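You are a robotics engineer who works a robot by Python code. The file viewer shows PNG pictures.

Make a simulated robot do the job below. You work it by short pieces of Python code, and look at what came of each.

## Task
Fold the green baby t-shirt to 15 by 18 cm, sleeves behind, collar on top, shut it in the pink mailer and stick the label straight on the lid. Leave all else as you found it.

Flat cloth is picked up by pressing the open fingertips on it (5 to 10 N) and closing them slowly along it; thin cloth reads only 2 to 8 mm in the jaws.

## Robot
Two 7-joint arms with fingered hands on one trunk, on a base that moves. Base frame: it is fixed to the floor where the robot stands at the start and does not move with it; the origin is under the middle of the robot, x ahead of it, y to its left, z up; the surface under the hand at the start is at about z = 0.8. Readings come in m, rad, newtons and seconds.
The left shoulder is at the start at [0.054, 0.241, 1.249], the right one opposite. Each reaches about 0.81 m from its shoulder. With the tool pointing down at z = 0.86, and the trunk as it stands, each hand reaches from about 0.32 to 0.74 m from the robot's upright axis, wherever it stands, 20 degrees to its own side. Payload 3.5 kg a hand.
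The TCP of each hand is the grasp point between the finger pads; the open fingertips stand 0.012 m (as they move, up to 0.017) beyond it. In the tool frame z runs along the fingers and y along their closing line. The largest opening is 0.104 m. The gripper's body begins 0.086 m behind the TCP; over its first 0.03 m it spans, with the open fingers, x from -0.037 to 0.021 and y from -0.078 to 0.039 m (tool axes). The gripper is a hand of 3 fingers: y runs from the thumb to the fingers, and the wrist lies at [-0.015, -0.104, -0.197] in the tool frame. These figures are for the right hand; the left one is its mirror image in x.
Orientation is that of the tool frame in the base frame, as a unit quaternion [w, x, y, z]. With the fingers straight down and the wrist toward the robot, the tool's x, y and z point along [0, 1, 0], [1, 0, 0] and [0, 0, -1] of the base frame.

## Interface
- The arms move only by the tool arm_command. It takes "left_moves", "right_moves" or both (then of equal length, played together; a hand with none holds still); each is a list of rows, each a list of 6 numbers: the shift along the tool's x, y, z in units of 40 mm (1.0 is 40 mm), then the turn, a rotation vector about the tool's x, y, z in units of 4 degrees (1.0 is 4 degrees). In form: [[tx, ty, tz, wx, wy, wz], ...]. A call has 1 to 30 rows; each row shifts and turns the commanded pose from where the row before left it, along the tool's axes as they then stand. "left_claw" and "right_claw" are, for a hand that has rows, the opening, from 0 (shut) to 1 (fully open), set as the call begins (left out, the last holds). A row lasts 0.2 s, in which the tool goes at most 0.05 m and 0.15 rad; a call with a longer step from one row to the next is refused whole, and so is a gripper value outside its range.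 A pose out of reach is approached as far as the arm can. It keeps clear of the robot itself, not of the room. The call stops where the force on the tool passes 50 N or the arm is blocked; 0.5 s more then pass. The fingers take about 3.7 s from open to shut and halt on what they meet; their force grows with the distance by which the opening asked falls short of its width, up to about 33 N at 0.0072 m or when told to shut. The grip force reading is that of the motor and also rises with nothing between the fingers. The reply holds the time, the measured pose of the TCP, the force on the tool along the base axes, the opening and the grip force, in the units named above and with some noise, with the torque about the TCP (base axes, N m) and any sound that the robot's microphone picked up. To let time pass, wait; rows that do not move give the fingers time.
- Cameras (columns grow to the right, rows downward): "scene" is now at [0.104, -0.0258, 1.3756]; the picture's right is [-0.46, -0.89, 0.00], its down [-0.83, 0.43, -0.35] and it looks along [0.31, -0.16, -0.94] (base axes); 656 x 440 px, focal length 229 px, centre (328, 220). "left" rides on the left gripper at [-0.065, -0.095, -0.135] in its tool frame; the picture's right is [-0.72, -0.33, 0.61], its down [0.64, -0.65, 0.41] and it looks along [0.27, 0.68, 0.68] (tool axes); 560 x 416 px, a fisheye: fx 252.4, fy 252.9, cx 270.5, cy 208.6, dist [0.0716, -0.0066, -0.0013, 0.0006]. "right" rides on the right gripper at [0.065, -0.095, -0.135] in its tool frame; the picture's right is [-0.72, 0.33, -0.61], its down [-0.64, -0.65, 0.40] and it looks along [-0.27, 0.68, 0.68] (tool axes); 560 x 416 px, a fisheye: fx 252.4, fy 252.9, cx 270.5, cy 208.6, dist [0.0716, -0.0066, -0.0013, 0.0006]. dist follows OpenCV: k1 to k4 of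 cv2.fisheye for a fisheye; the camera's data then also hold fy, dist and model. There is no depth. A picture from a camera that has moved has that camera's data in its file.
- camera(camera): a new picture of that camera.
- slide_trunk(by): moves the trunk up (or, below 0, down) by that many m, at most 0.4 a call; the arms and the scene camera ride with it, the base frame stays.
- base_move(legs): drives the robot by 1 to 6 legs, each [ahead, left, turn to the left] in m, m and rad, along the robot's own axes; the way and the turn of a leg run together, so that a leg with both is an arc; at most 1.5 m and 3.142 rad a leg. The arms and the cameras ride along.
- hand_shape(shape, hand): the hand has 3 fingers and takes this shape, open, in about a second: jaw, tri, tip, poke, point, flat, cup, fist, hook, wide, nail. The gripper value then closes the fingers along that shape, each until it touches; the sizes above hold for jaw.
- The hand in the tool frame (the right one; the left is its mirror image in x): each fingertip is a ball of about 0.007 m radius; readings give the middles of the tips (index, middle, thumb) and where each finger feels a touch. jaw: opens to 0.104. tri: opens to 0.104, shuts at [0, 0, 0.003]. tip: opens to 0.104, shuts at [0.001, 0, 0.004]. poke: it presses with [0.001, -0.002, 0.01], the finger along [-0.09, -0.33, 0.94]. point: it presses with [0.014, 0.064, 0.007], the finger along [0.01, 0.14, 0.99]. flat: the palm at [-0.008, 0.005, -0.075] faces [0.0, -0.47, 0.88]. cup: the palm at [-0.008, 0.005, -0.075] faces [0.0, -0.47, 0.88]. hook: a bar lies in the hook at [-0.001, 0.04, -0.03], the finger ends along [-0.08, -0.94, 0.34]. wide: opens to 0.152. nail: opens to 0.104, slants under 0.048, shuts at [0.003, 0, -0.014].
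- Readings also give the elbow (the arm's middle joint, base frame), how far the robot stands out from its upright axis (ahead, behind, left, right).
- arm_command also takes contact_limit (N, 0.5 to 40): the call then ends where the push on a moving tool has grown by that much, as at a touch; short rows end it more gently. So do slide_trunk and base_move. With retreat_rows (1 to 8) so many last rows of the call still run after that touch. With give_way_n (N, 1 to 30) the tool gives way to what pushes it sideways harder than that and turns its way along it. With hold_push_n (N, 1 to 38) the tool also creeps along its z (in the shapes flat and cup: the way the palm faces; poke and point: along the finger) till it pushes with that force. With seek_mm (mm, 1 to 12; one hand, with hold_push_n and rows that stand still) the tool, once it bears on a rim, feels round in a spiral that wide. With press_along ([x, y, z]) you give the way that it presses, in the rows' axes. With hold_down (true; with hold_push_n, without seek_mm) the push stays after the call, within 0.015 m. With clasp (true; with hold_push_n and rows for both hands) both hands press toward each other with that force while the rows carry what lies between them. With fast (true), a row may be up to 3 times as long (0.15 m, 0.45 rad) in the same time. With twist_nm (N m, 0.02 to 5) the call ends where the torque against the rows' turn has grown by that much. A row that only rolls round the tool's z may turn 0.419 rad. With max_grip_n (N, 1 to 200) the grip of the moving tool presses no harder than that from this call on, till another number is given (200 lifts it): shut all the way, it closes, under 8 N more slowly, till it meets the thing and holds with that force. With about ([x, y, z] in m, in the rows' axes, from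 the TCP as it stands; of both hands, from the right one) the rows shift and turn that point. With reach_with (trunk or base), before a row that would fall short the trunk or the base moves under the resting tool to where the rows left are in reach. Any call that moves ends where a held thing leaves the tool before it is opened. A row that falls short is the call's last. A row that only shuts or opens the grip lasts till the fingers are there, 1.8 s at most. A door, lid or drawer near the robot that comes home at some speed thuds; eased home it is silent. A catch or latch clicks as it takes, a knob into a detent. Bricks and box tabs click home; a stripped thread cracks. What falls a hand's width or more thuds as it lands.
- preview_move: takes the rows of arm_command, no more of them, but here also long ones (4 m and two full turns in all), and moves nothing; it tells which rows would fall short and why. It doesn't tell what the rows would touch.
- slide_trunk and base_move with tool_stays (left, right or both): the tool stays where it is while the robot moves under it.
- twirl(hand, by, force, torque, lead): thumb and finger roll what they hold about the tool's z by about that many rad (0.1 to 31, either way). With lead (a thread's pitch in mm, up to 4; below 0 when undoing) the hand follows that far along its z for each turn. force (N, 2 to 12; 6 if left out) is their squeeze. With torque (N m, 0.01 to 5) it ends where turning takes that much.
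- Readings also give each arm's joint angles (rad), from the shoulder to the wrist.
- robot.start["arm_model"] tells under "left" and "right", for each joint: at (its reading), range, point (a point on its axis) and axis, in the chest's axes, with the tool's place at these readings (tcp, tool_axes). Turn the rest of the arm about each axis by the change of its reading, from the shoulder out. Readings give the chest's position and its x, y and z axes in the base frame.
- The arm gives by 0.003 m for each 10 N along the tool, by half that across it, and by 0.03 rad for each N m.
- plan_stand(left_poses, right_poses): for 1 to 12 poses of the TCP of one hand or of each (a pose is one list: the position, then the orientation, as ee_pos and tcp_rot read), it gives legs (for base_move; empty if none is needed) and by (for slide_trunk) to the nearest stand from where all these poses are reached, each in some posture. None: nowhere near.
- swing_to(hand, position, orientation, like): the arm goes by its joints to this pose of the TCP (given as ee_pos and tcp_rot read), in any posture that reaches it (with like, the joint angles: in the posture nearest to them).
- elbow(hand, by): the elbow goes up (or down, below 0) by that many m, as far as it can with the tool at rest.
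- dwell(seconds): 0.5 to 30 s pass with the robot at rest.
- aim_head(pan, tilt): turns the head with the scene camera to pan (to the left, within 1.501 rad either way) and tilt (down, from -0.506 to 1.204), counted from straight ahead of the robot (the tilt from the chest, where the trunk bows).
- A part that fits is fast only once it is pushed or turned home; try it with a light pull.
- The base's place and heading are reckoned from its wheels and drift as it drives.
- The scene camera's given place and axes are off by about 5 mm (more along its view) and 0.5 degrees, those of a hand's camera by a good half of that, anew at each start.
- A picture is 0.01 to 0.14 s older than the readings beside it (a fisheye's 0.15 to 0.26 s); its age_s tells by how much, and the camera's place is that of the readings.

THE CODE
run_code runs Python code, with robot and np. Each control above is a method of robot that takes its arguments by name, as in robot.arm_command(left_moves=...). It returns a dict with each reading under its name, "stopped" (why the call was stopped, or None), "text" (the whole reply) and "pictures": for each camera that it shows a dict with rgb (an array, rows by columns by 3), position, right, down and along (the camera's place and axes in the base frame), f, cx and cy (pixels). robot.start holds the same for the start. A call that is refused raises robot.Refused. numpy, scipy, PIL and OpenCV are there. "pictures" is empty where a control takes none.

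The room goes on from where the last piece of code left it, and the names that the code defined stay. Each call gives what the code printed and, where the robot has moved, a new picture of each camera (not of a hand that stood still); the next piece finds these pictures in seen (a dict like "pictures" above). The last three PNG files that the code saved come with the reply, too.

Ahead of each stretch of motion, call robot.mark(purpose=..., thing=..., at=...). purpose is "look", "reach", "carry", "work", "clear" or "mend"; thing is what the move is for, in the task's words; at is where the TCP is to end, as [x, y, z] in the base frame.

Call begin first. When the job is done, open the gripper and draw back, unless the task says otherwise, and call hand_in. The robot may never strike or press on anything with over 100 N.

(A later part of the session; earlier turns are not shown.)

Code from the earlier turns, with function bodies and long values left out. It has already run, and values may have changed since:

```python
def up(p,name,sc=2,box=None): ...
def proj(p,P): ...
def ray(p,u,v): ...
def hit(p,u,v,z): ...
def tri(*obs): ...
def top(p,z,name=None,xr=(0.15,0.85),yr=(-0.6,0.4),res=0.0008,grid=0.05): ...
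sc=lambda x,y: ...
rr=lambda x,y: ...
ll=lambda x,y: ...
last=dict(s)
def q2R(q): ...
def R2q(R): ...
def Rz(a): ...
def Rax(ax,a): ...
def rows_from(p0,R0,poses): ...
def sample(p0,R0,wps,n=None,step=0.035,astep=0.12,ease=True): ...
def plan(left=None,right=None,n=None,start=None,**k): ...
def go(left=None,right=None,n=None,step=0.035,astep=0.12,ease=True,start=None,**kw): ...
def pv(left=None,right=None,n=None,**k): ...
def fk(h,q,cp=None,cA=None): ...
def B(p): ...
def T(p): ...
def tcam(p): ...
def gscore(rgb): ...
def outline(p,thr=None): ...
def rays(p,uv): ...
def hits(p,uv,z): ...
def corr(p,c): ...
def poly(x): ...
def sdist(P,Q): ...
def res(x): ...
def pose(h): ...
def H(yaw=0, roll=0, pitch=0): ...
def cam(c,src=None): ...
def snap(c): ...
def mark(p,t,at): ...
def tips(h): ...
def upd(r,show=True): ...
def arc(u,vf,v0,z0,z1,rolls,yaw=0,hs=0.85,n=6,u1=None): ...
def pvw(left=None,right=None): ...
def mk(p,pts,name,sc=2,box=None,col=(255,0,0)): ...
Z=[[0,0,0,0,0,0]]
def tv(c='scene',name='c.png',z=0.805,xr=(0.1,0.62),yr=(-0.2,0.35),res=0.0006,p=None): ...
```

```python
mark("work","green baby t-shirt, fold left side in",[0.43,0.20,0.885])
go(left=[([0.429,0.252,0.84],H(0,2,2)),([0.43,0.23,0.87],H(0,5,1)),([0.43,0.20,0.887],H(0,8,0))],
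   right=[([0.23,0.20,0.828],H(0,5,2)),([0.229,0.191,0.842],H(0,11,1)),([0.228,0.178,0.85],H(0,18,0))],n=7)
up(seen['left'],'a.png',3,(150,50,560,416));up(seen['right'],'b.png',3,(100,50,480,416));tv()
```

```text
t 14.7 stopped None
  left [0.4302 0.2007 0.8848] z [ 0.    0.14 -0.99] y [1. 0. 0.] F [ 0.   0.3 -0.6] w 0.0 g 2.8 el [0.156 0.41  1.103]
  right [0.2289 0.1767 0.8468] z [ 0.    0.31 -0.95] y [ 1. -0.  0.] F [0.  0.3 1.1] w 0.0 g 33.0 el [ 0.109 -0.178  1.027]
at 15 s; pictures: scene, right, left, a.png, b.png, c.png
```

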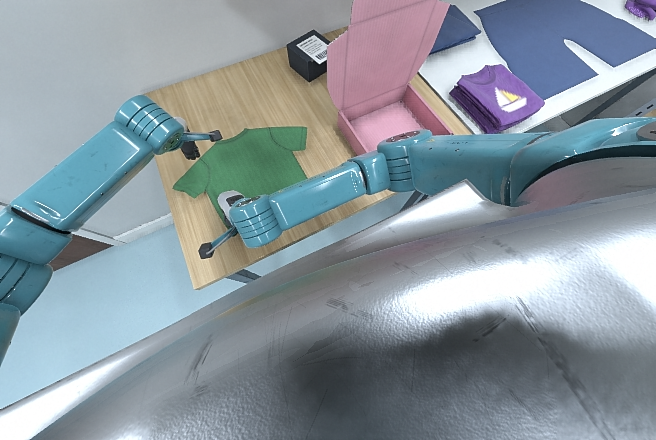

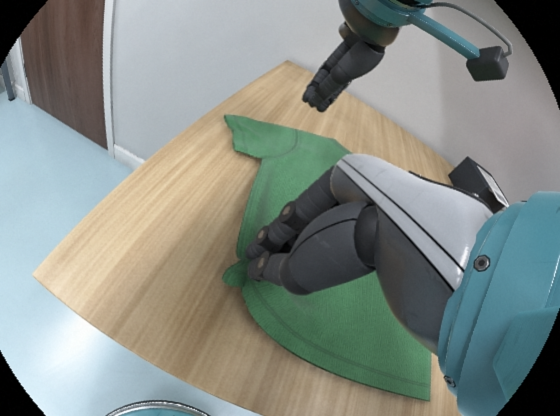

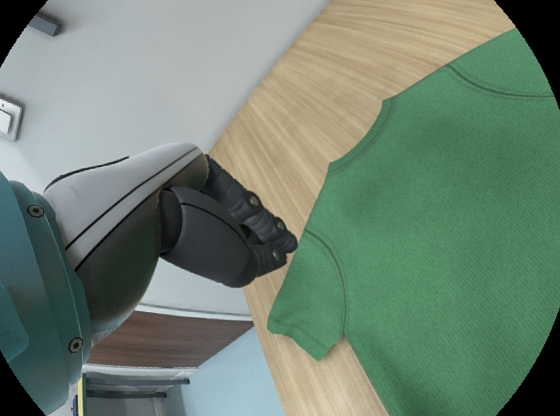

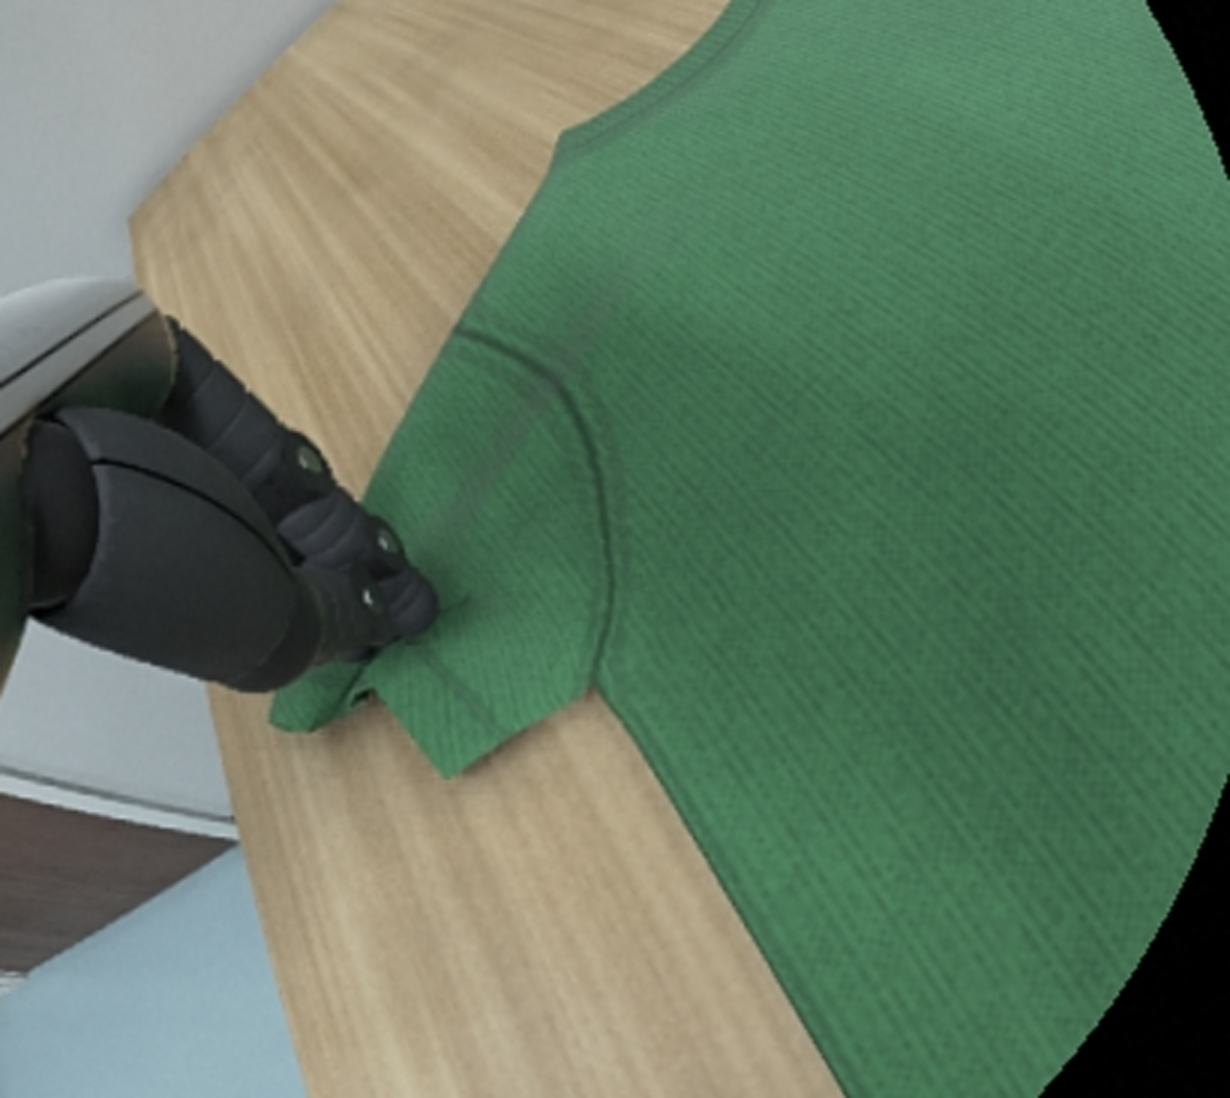

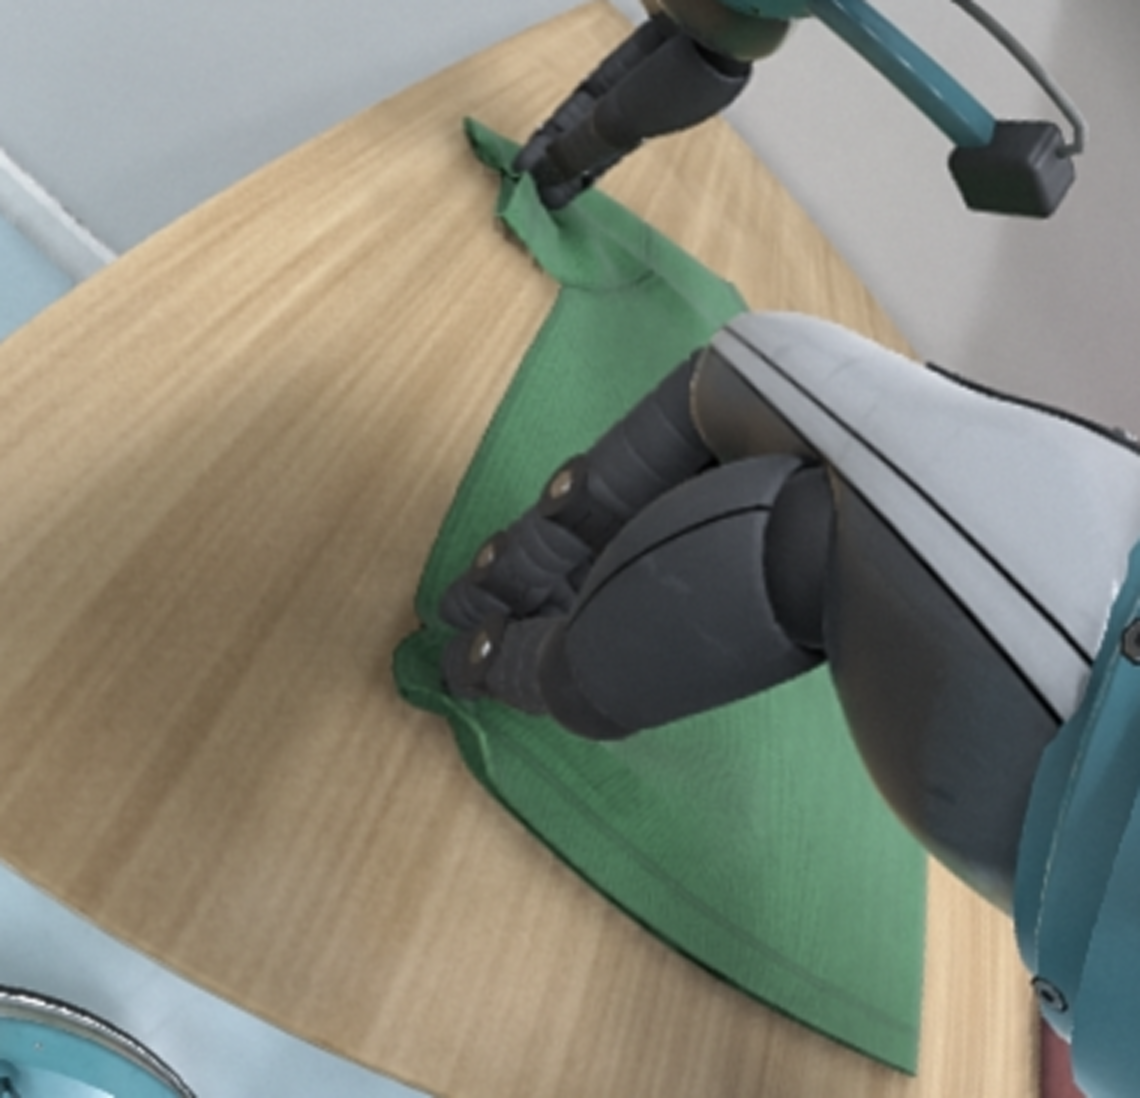

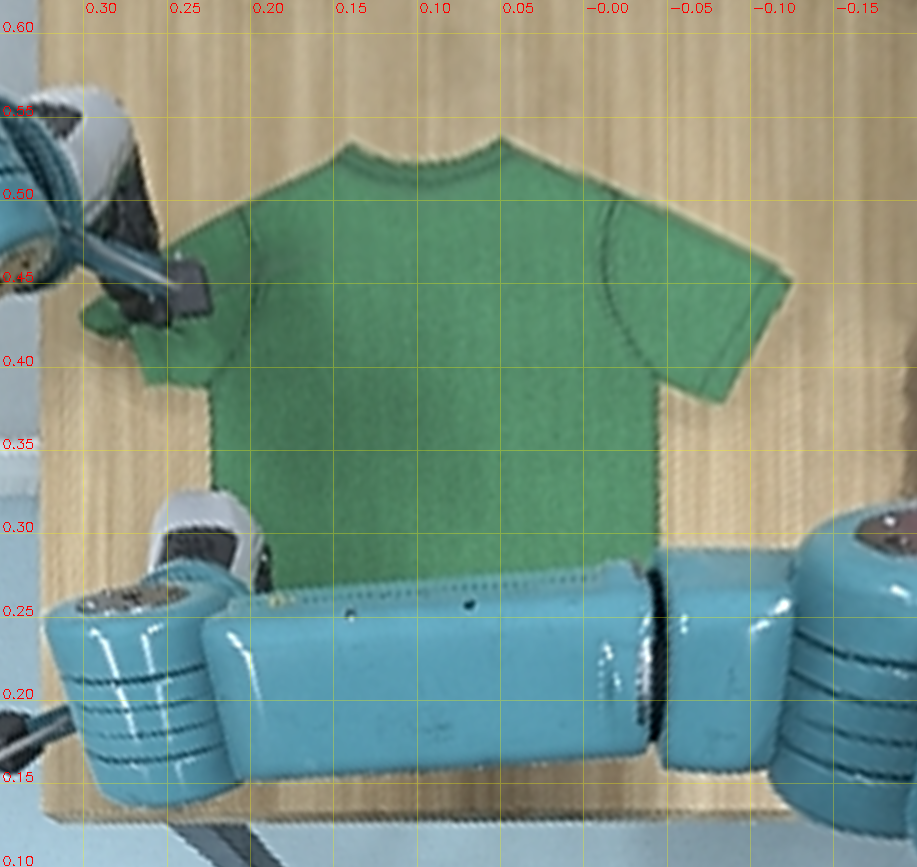

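```python
print(last['left_fingertips'],last['right_fingertips'])
tv('left','a.png',xr=(0.3,0.6),yr=(-0.05,0.35),res=0.0004);tv('scene','b.png');tv('right','c.png',xr=(0.1,0.6),yr=(-0.1,0.35),res=0.0005)
```

```text
[[-0.0091, 0.0019, 0.0036], [0.012, 0.0039, 0.0047], [0.0019, -0.0029, 0.0006]] [[0.0074, 0.0035, 0.0041], [-0.0102, 0.0013, 0.0038], [-0.0003, -0.007, 0.0016]]
at 15 s; pictures: a.png, b.png, c.png
```

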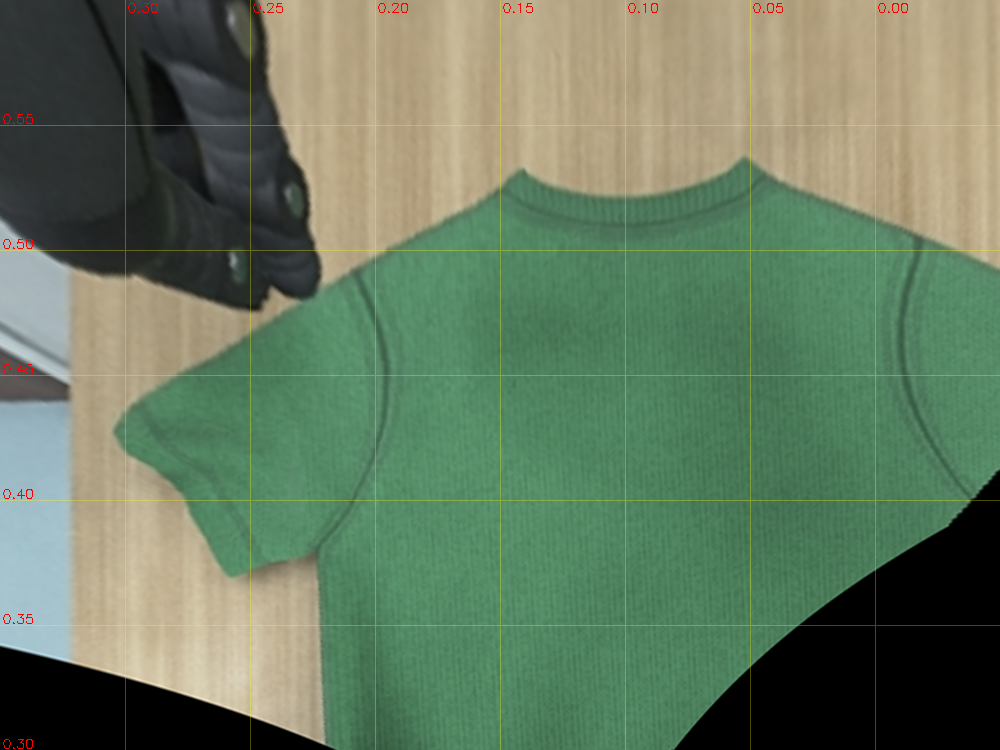

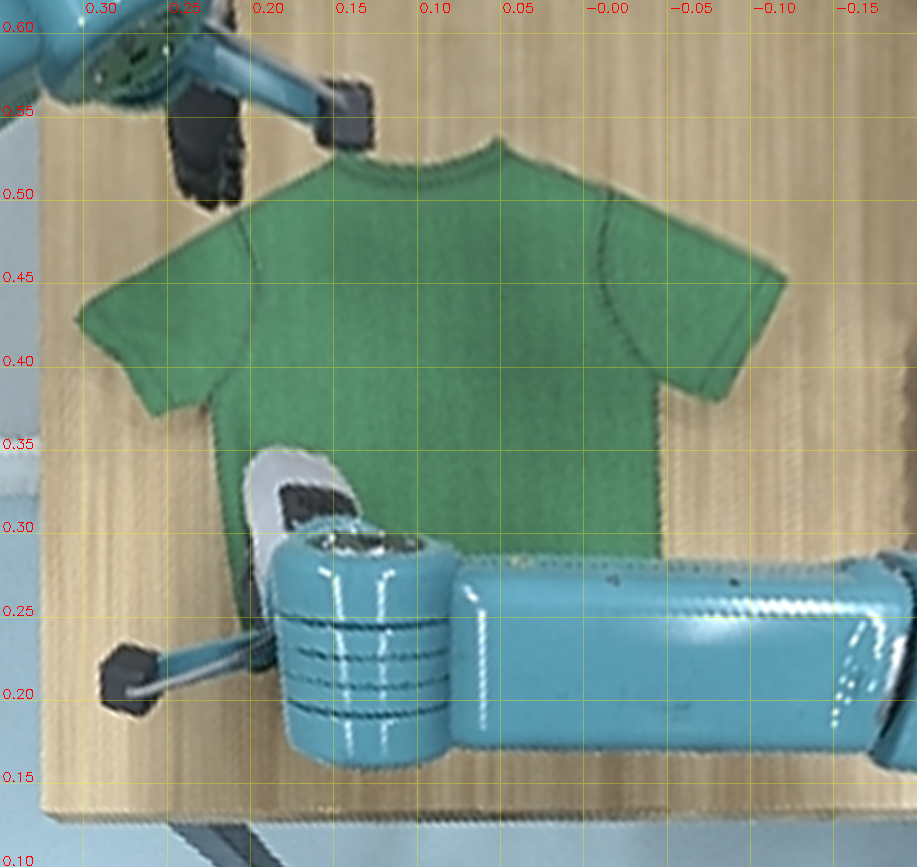

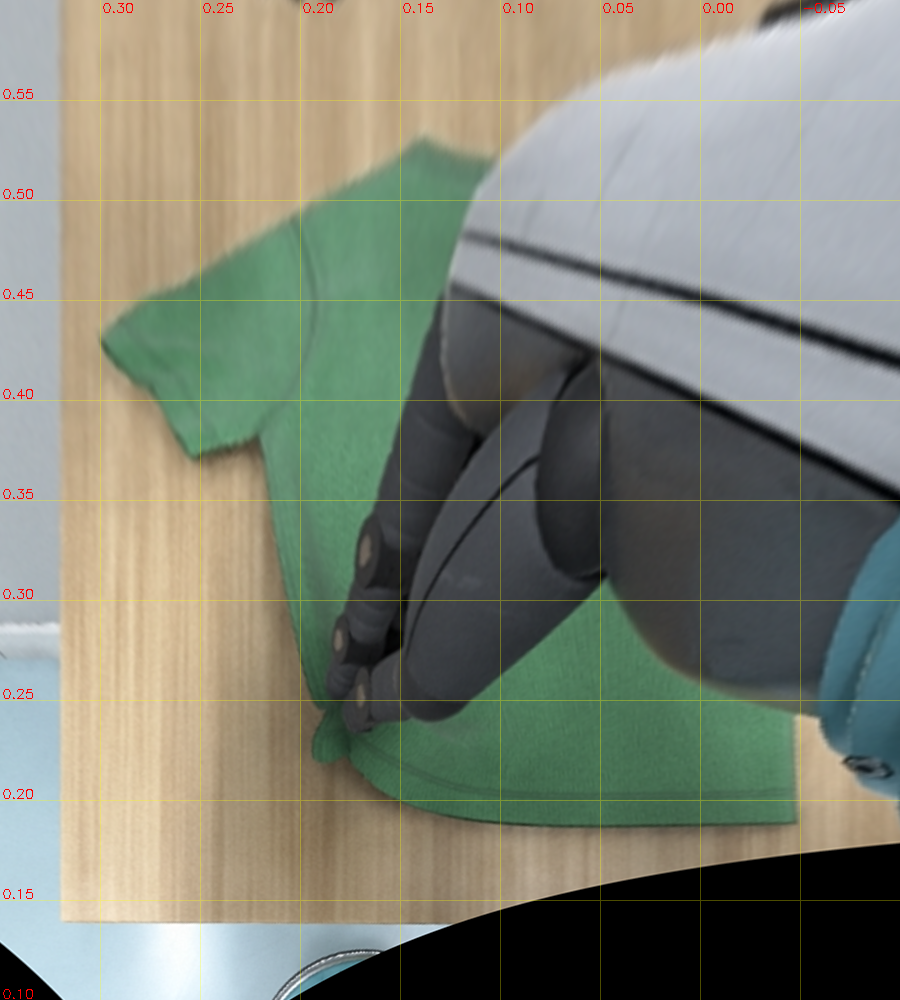

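```python
def HU(yaw=0,roll=0,pitch=0): return Rax([1,0,0],roll)@H(yaw,0,pitch)
mark("mend","green baby t-shirt, left sleeve",[0.425,0.246,0.813])
go(left=[([0.426,0.236,0.86],HU(-35,3,1)),([0.424,0.247,0.822],HU(-55,0,2))],left_claw=0.38,n=11)
print(tips('left'))
upd(robot.arm_command(left_moves=Z*5,hold_push_n=7))
print(tips('left'))
```

```text
t 17.4 stopped None
  left [0.423  0.2473 0.8224] z [ 0.01 -0.03 -1.  ] y [ 0.57 -0.82  0.03] F [ 0.1  0.  -0.1] w 0.04 g 0.1 el [0.132 0.461 1.104]
  right [0.2291 0.177  0.8471] z [ 0.    0.31 -0.95] y [ 1. -0.  0.] F [-0.3  0.1  0.9] w 0.0 g 32.9 el [ 0.113 -0.178  1.03 ]
[[0.4333 0.2215 0.8194]
 [0.4478 0.2318 0.8192]
 [0.4071 0.2706 0.8181]]
t 18.9 stopped None
  left [0.4241 0.2468 0.8137] z [ 0.02 -0.03 -1.  ] y [ 0.58 -0.82  0.03] F [-1.2  0.4  7.7] w 0.0408 g 0.0 el [0.133 0.455 1.1  ]
  right [0.2287 0.1768 0.847 ] z [ 0.    0.31 -0.95] y [ 1. -0.  0.] F [-0.4 -0.2  0.8] w 0.0 g 33.1 el [ 0.113 -0.178  1.03 ]
   left_mean force [-0.27, 0.33, 3.16]
   right_mean force [-0.35, 0.06, 1.07]
[[0.4345 0.221  0.8106]
 [0.449  0.2314 0.8105]
 [0.4081 0.27   0.8095]]
at 19 s; pictures: scene, left
```

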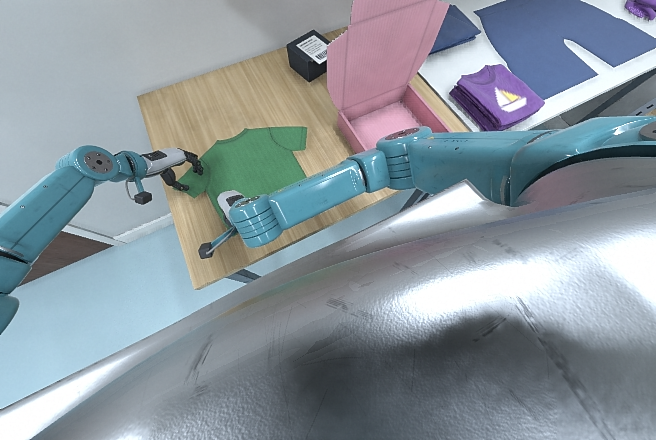

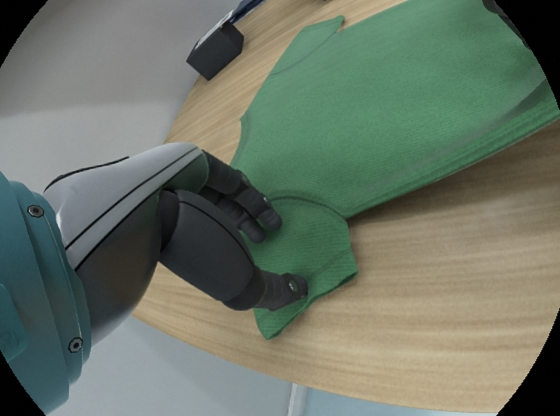

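```python
upd(robot.arm_command(left_moves=[[0,0.066,0,0,0,0]]*7+Z*3,left_claw=0,hold_push_n=7,max_grip_n=9))
print(tips('left'),last['left_fingertips'])
p=snap('left');up(p,'a.png',6,(200,170,380,330));p=snap('right');up(p,'b.png',6,(170,70,350,230))
```

```text
t 21.4 stopped None
  left [0.4348 0.2313 0.8139] z [ 0.02 -0.03 -1.  ] y [ 0.57 -0.82  0.03] F [-0.4  0.6  7. ] w 0.0 g 8.5 el [0.142 0.438 1.098]
  right [0.2288 0.1768 0.8472] z [ 0.    0.31 -0.95] y [ 1. -0.  0.] F [-0.2  0.1  1.2] w 0.0 g 32.9 el [ 0.113 -0.178  1.03 ]
   left_mean force [-0.45, 0.68, 6.42]
   right_mean force [-0.27, 0.04, 1.04]
[[0.4307 0.2243 0.8099]
 [0.4459 0.2352 0.8089]
 [0.4282 0.2409 0.8101]] [[-0.0074, 0.0032, 0.0041], [0.0113, 0.003, 0.0051], [0.0001, -0.0118, 0.0034]]
at 21 s; pictures: scene, left, a.png, b.png
```

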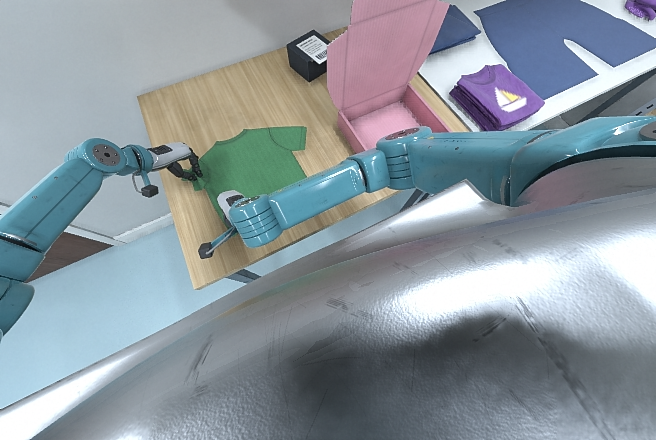

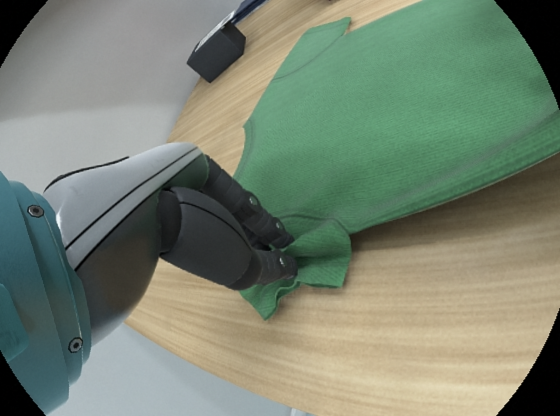

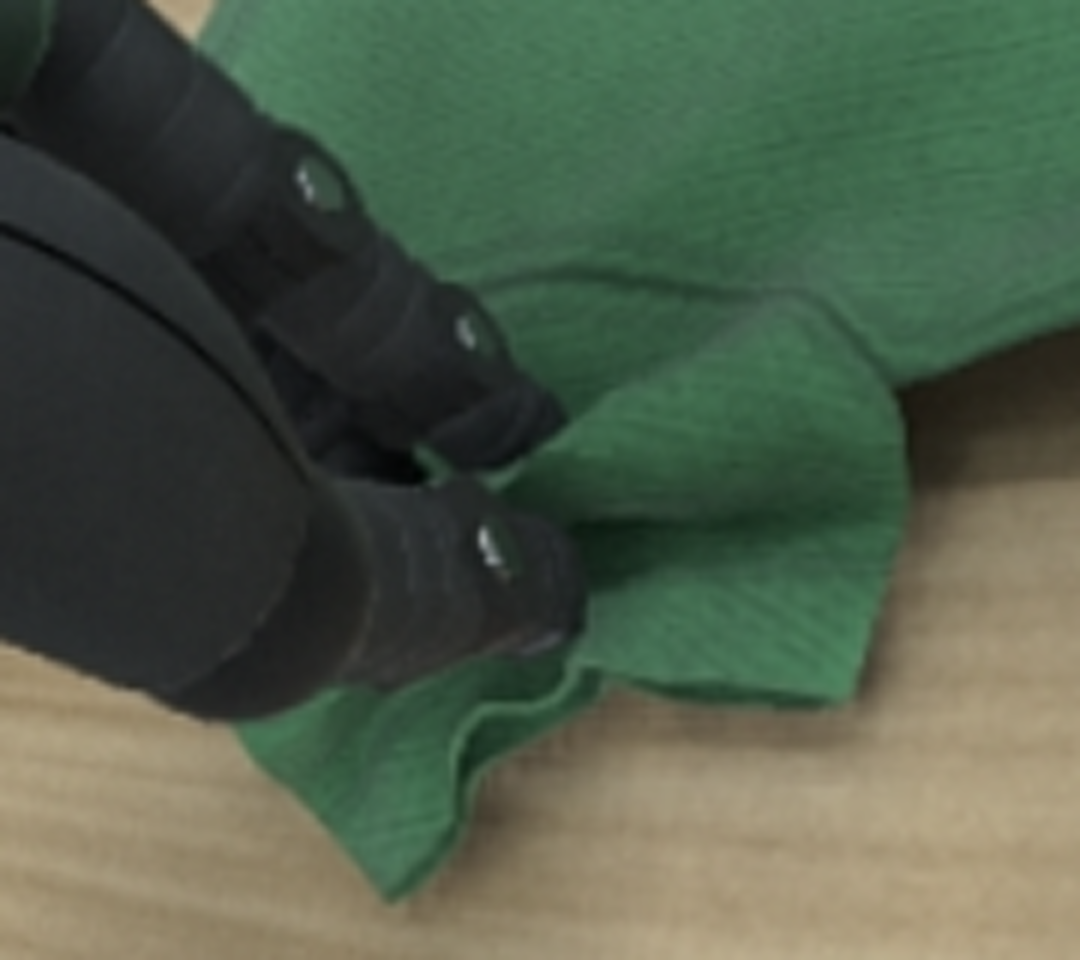

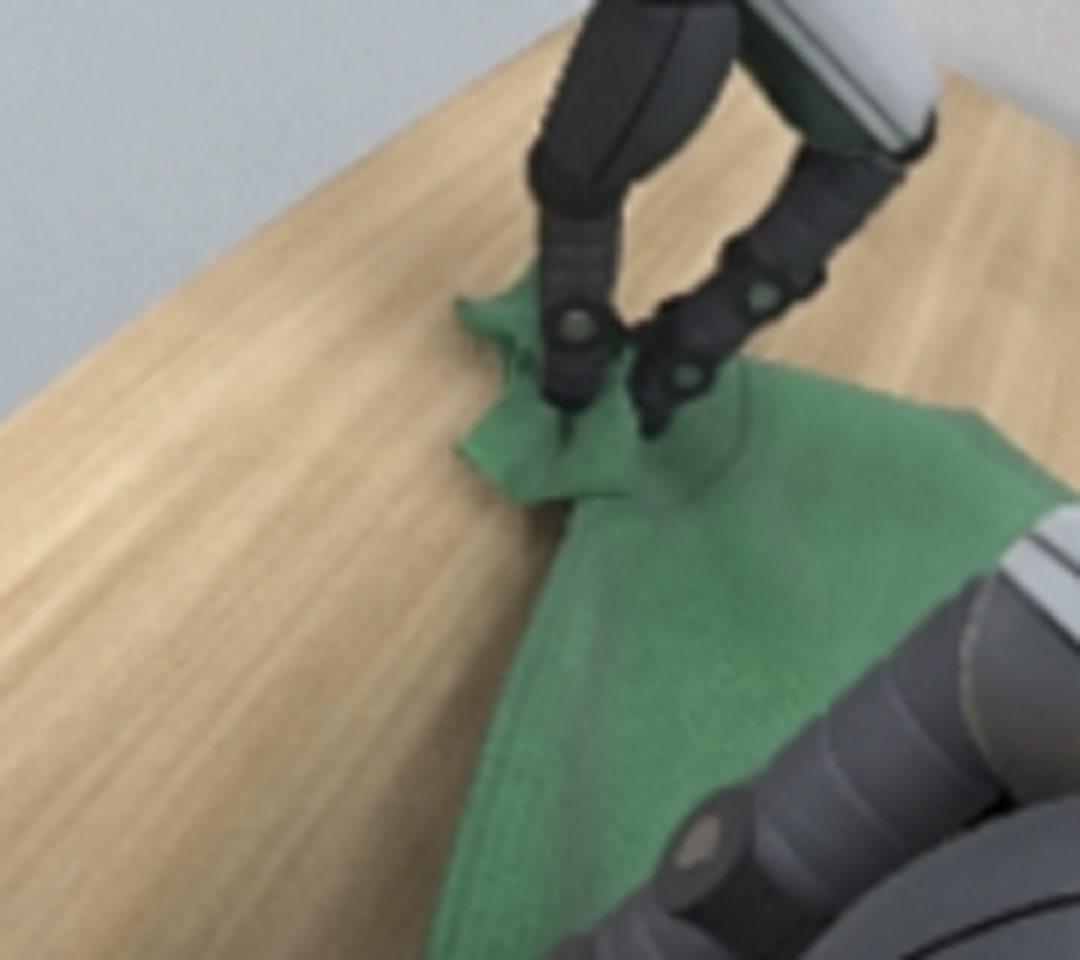

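```python
mark("work","green baby t-shirt, fold left side in",[0.435,0.18,0.87])
go(left=[([0.435,0.228,0.835],HU(-55,3,2)),([0.435,0.21,0.857],HU(-55,7,2)),([0.435,0.18,0.868],HU(-55,12,2))],n=6)
up(snap('left'),'a.png',3,(150,50,560,416));up(snap('right'),'b.png',3,(100,50,480,416));tv(p=snap('scene'))
```

```text
t 23.1 stopped None
  left [0.4345 0.1807 0.8648] z [ 0.02  0.18 -0.98] y [ 0.58 -0.81 -0.14] F [-0.   0.8 -0.4] w 0.0 g 8.1 el [0.172 0.41  1.134]
  right [0.2291 0.1771 0.8471] z [ 0.    0.31 -0.95] y [ 1. -0.  0.] F [-0.4 -0.1  1.2] w 0.0 g 32.6 el [ 0.113 -0.178  1.03 ]
at 23 s; pictures: scene, left, a.png, b.png, c.png
```

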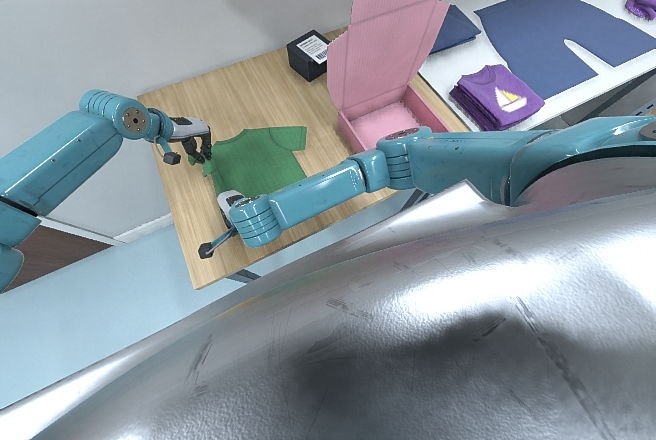

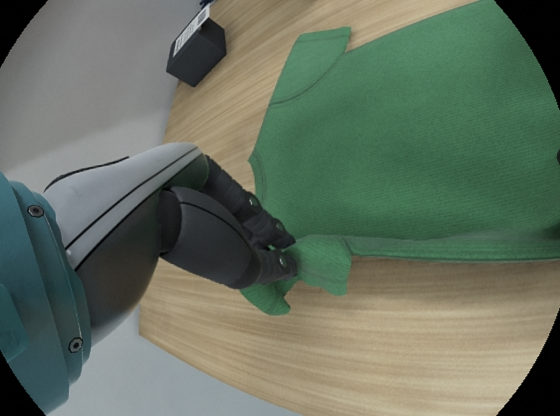

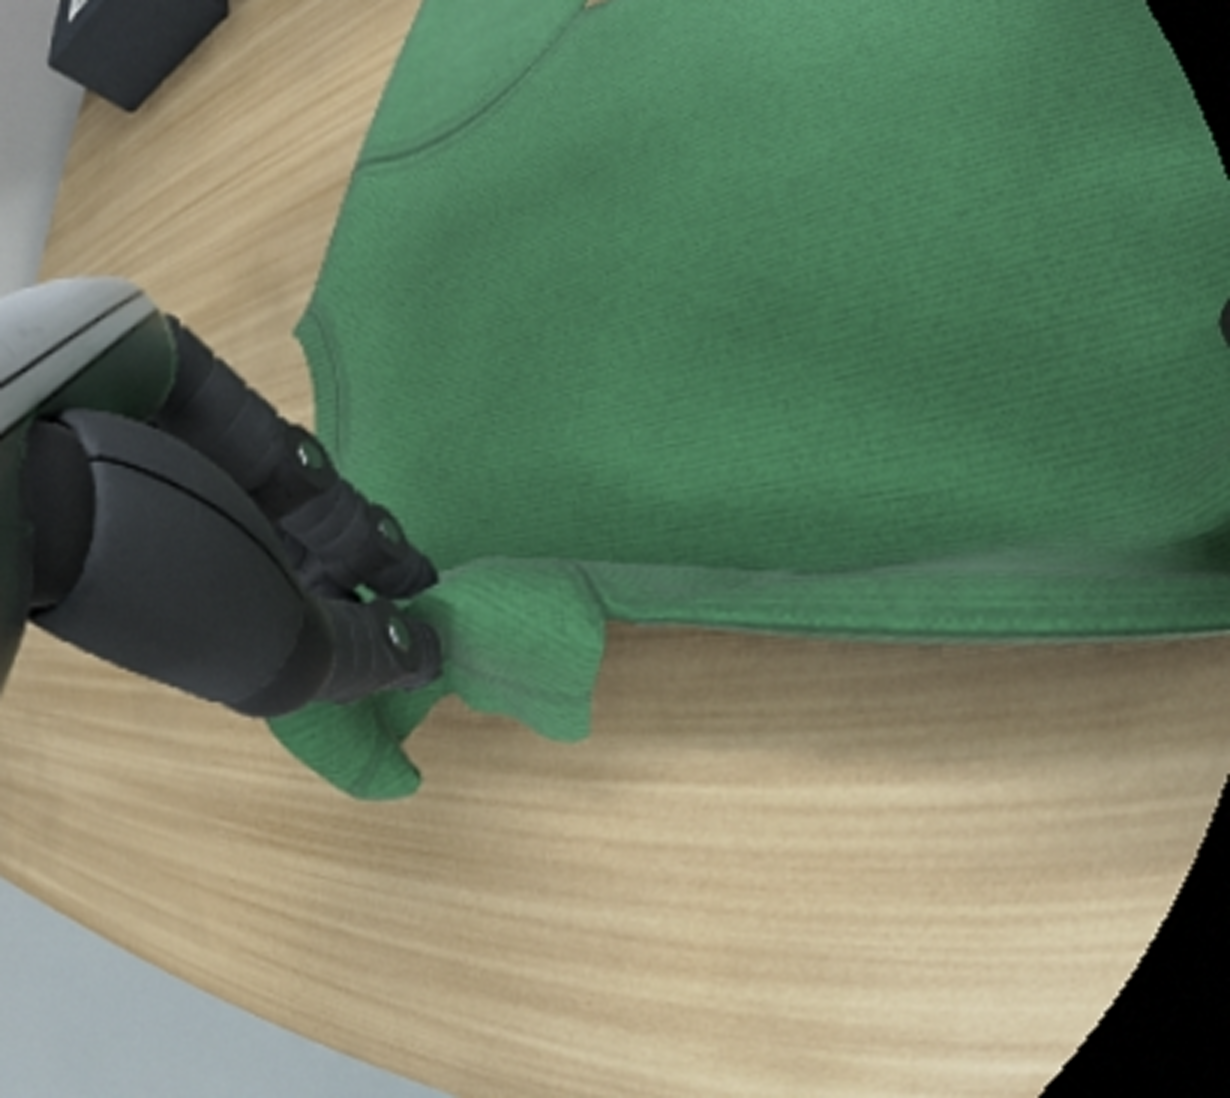

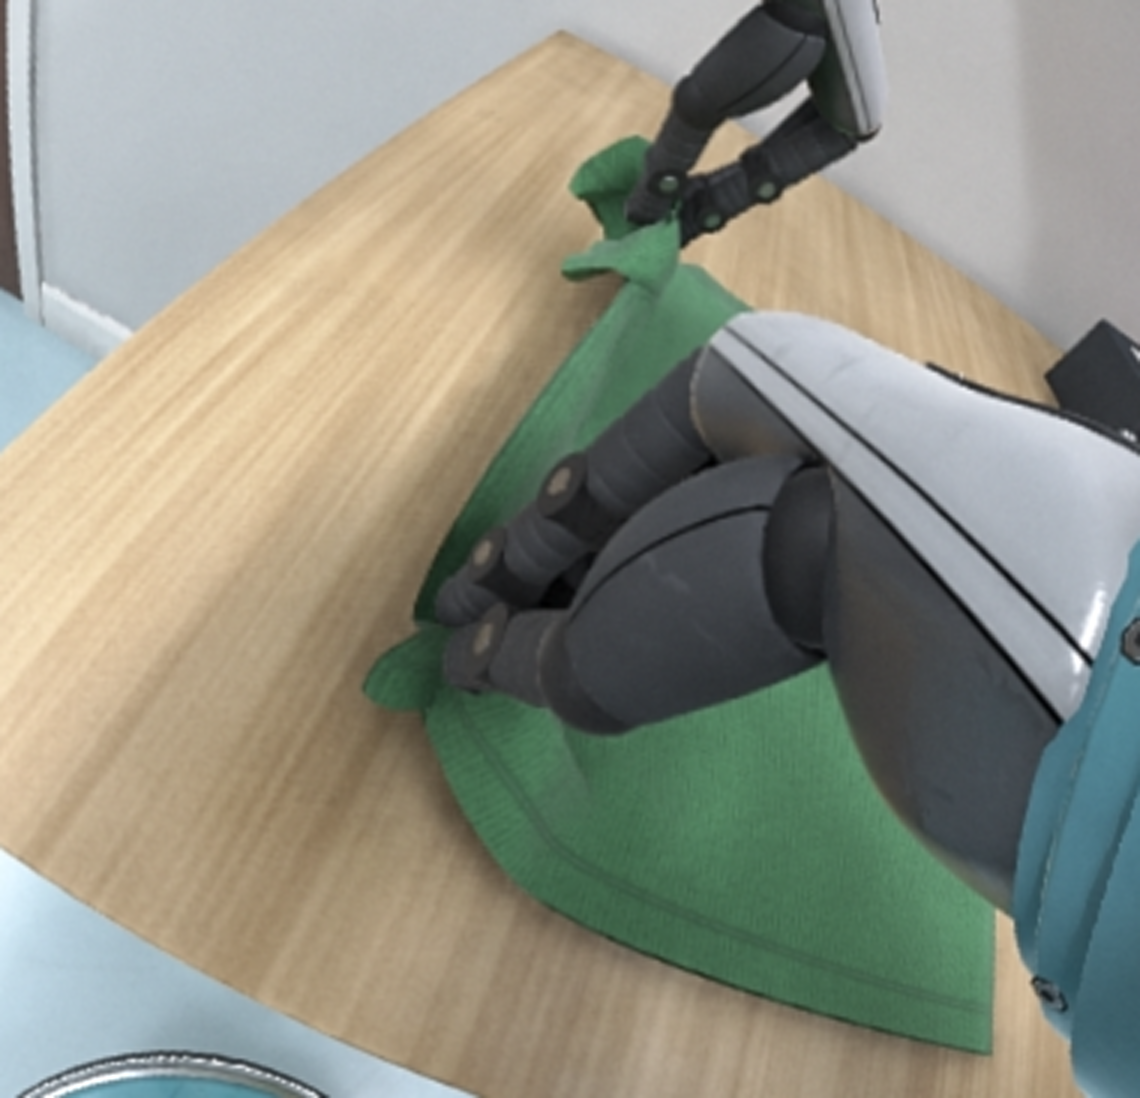

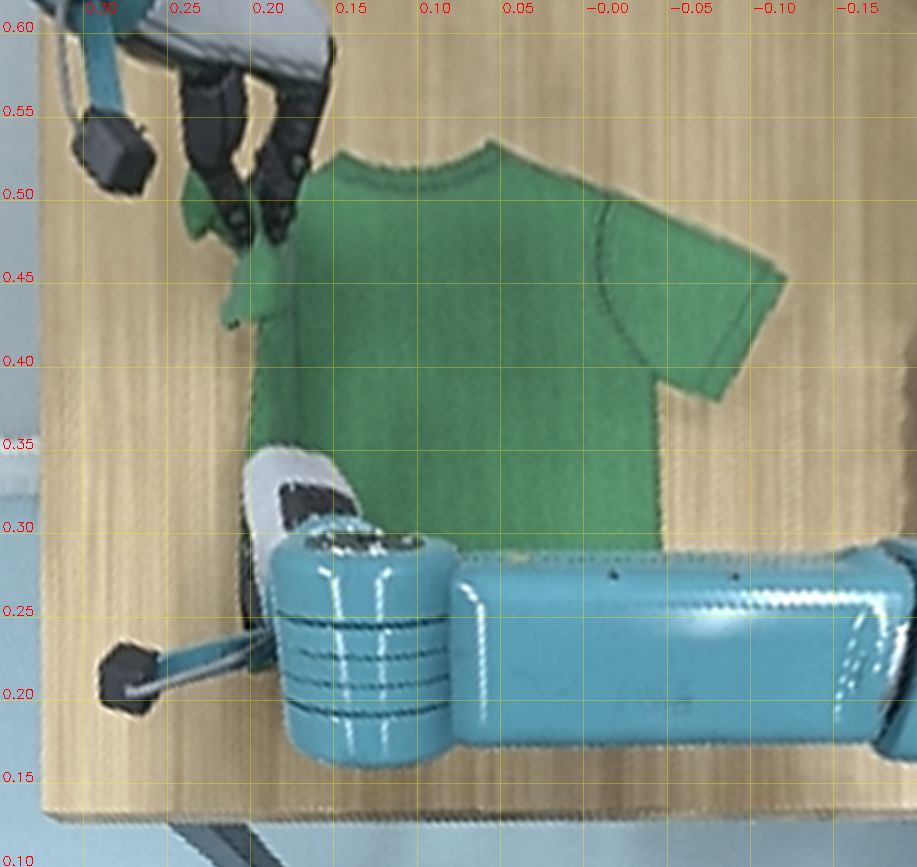

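```python
Lw=[([0.436,0.15,0.864],HU(-52,20,2)),([0.437,0.126,0.846],HU(-48,30,2)),([0.438,0.113,0.825],HU(-45,38,2))]
Rw=[([0.228,0.155,0.848],H(0,30)),([0.228,0.138,0.838],H(0,43)),([0.228,0.129,0.824],H(0,55))]
r=pvw(Lw,Rw)
if 'every row' in r['text']:
    mark("work","green baby t-shirt, fold left side in",[0.438,0.113,0.825])
    go(left=Lw,right=Rw,n=9)
    up(snap('left'),'a.png',3,(150,50,560,416));up(snap('right'),'b.png',3,(100,50,480,416));tv(p=snap('scene'))
```

```text
every row is in reach
left fingertips at the last pose, as now bent (base frame): [[0.447, 0.038, 0.817], [0.462, 0.045, 0.825], [0.445, 0.051, 0.826]]
right fingertips at the last pose, as now bent (base frame): [[0.249, 0.097, 0.828], [0.247, 0.087, 0.814], [0.239, 0.094, 0.822]]
t 25.6 stopped None
  left [0.4377 0.1131 0.8246] z [ 0.02  0.59 -0.81] y [ 0.71 -0.58 -0.41] F [-0.4  0.5  0.2] w 0.0 g 9.5 el [0.173 0.239 1.131]
  right [0.2281 0.1289 0.8239] z [-0.    0.82 -0.57] y [ 1.  0. -0.] F [-0.6 -0.1  2. ] w 0.0 g 32.9 el [ 0.019 -0.29   1.001]
at 26 s; pictures: scene, right, left, a.png, b.png, c.png
```

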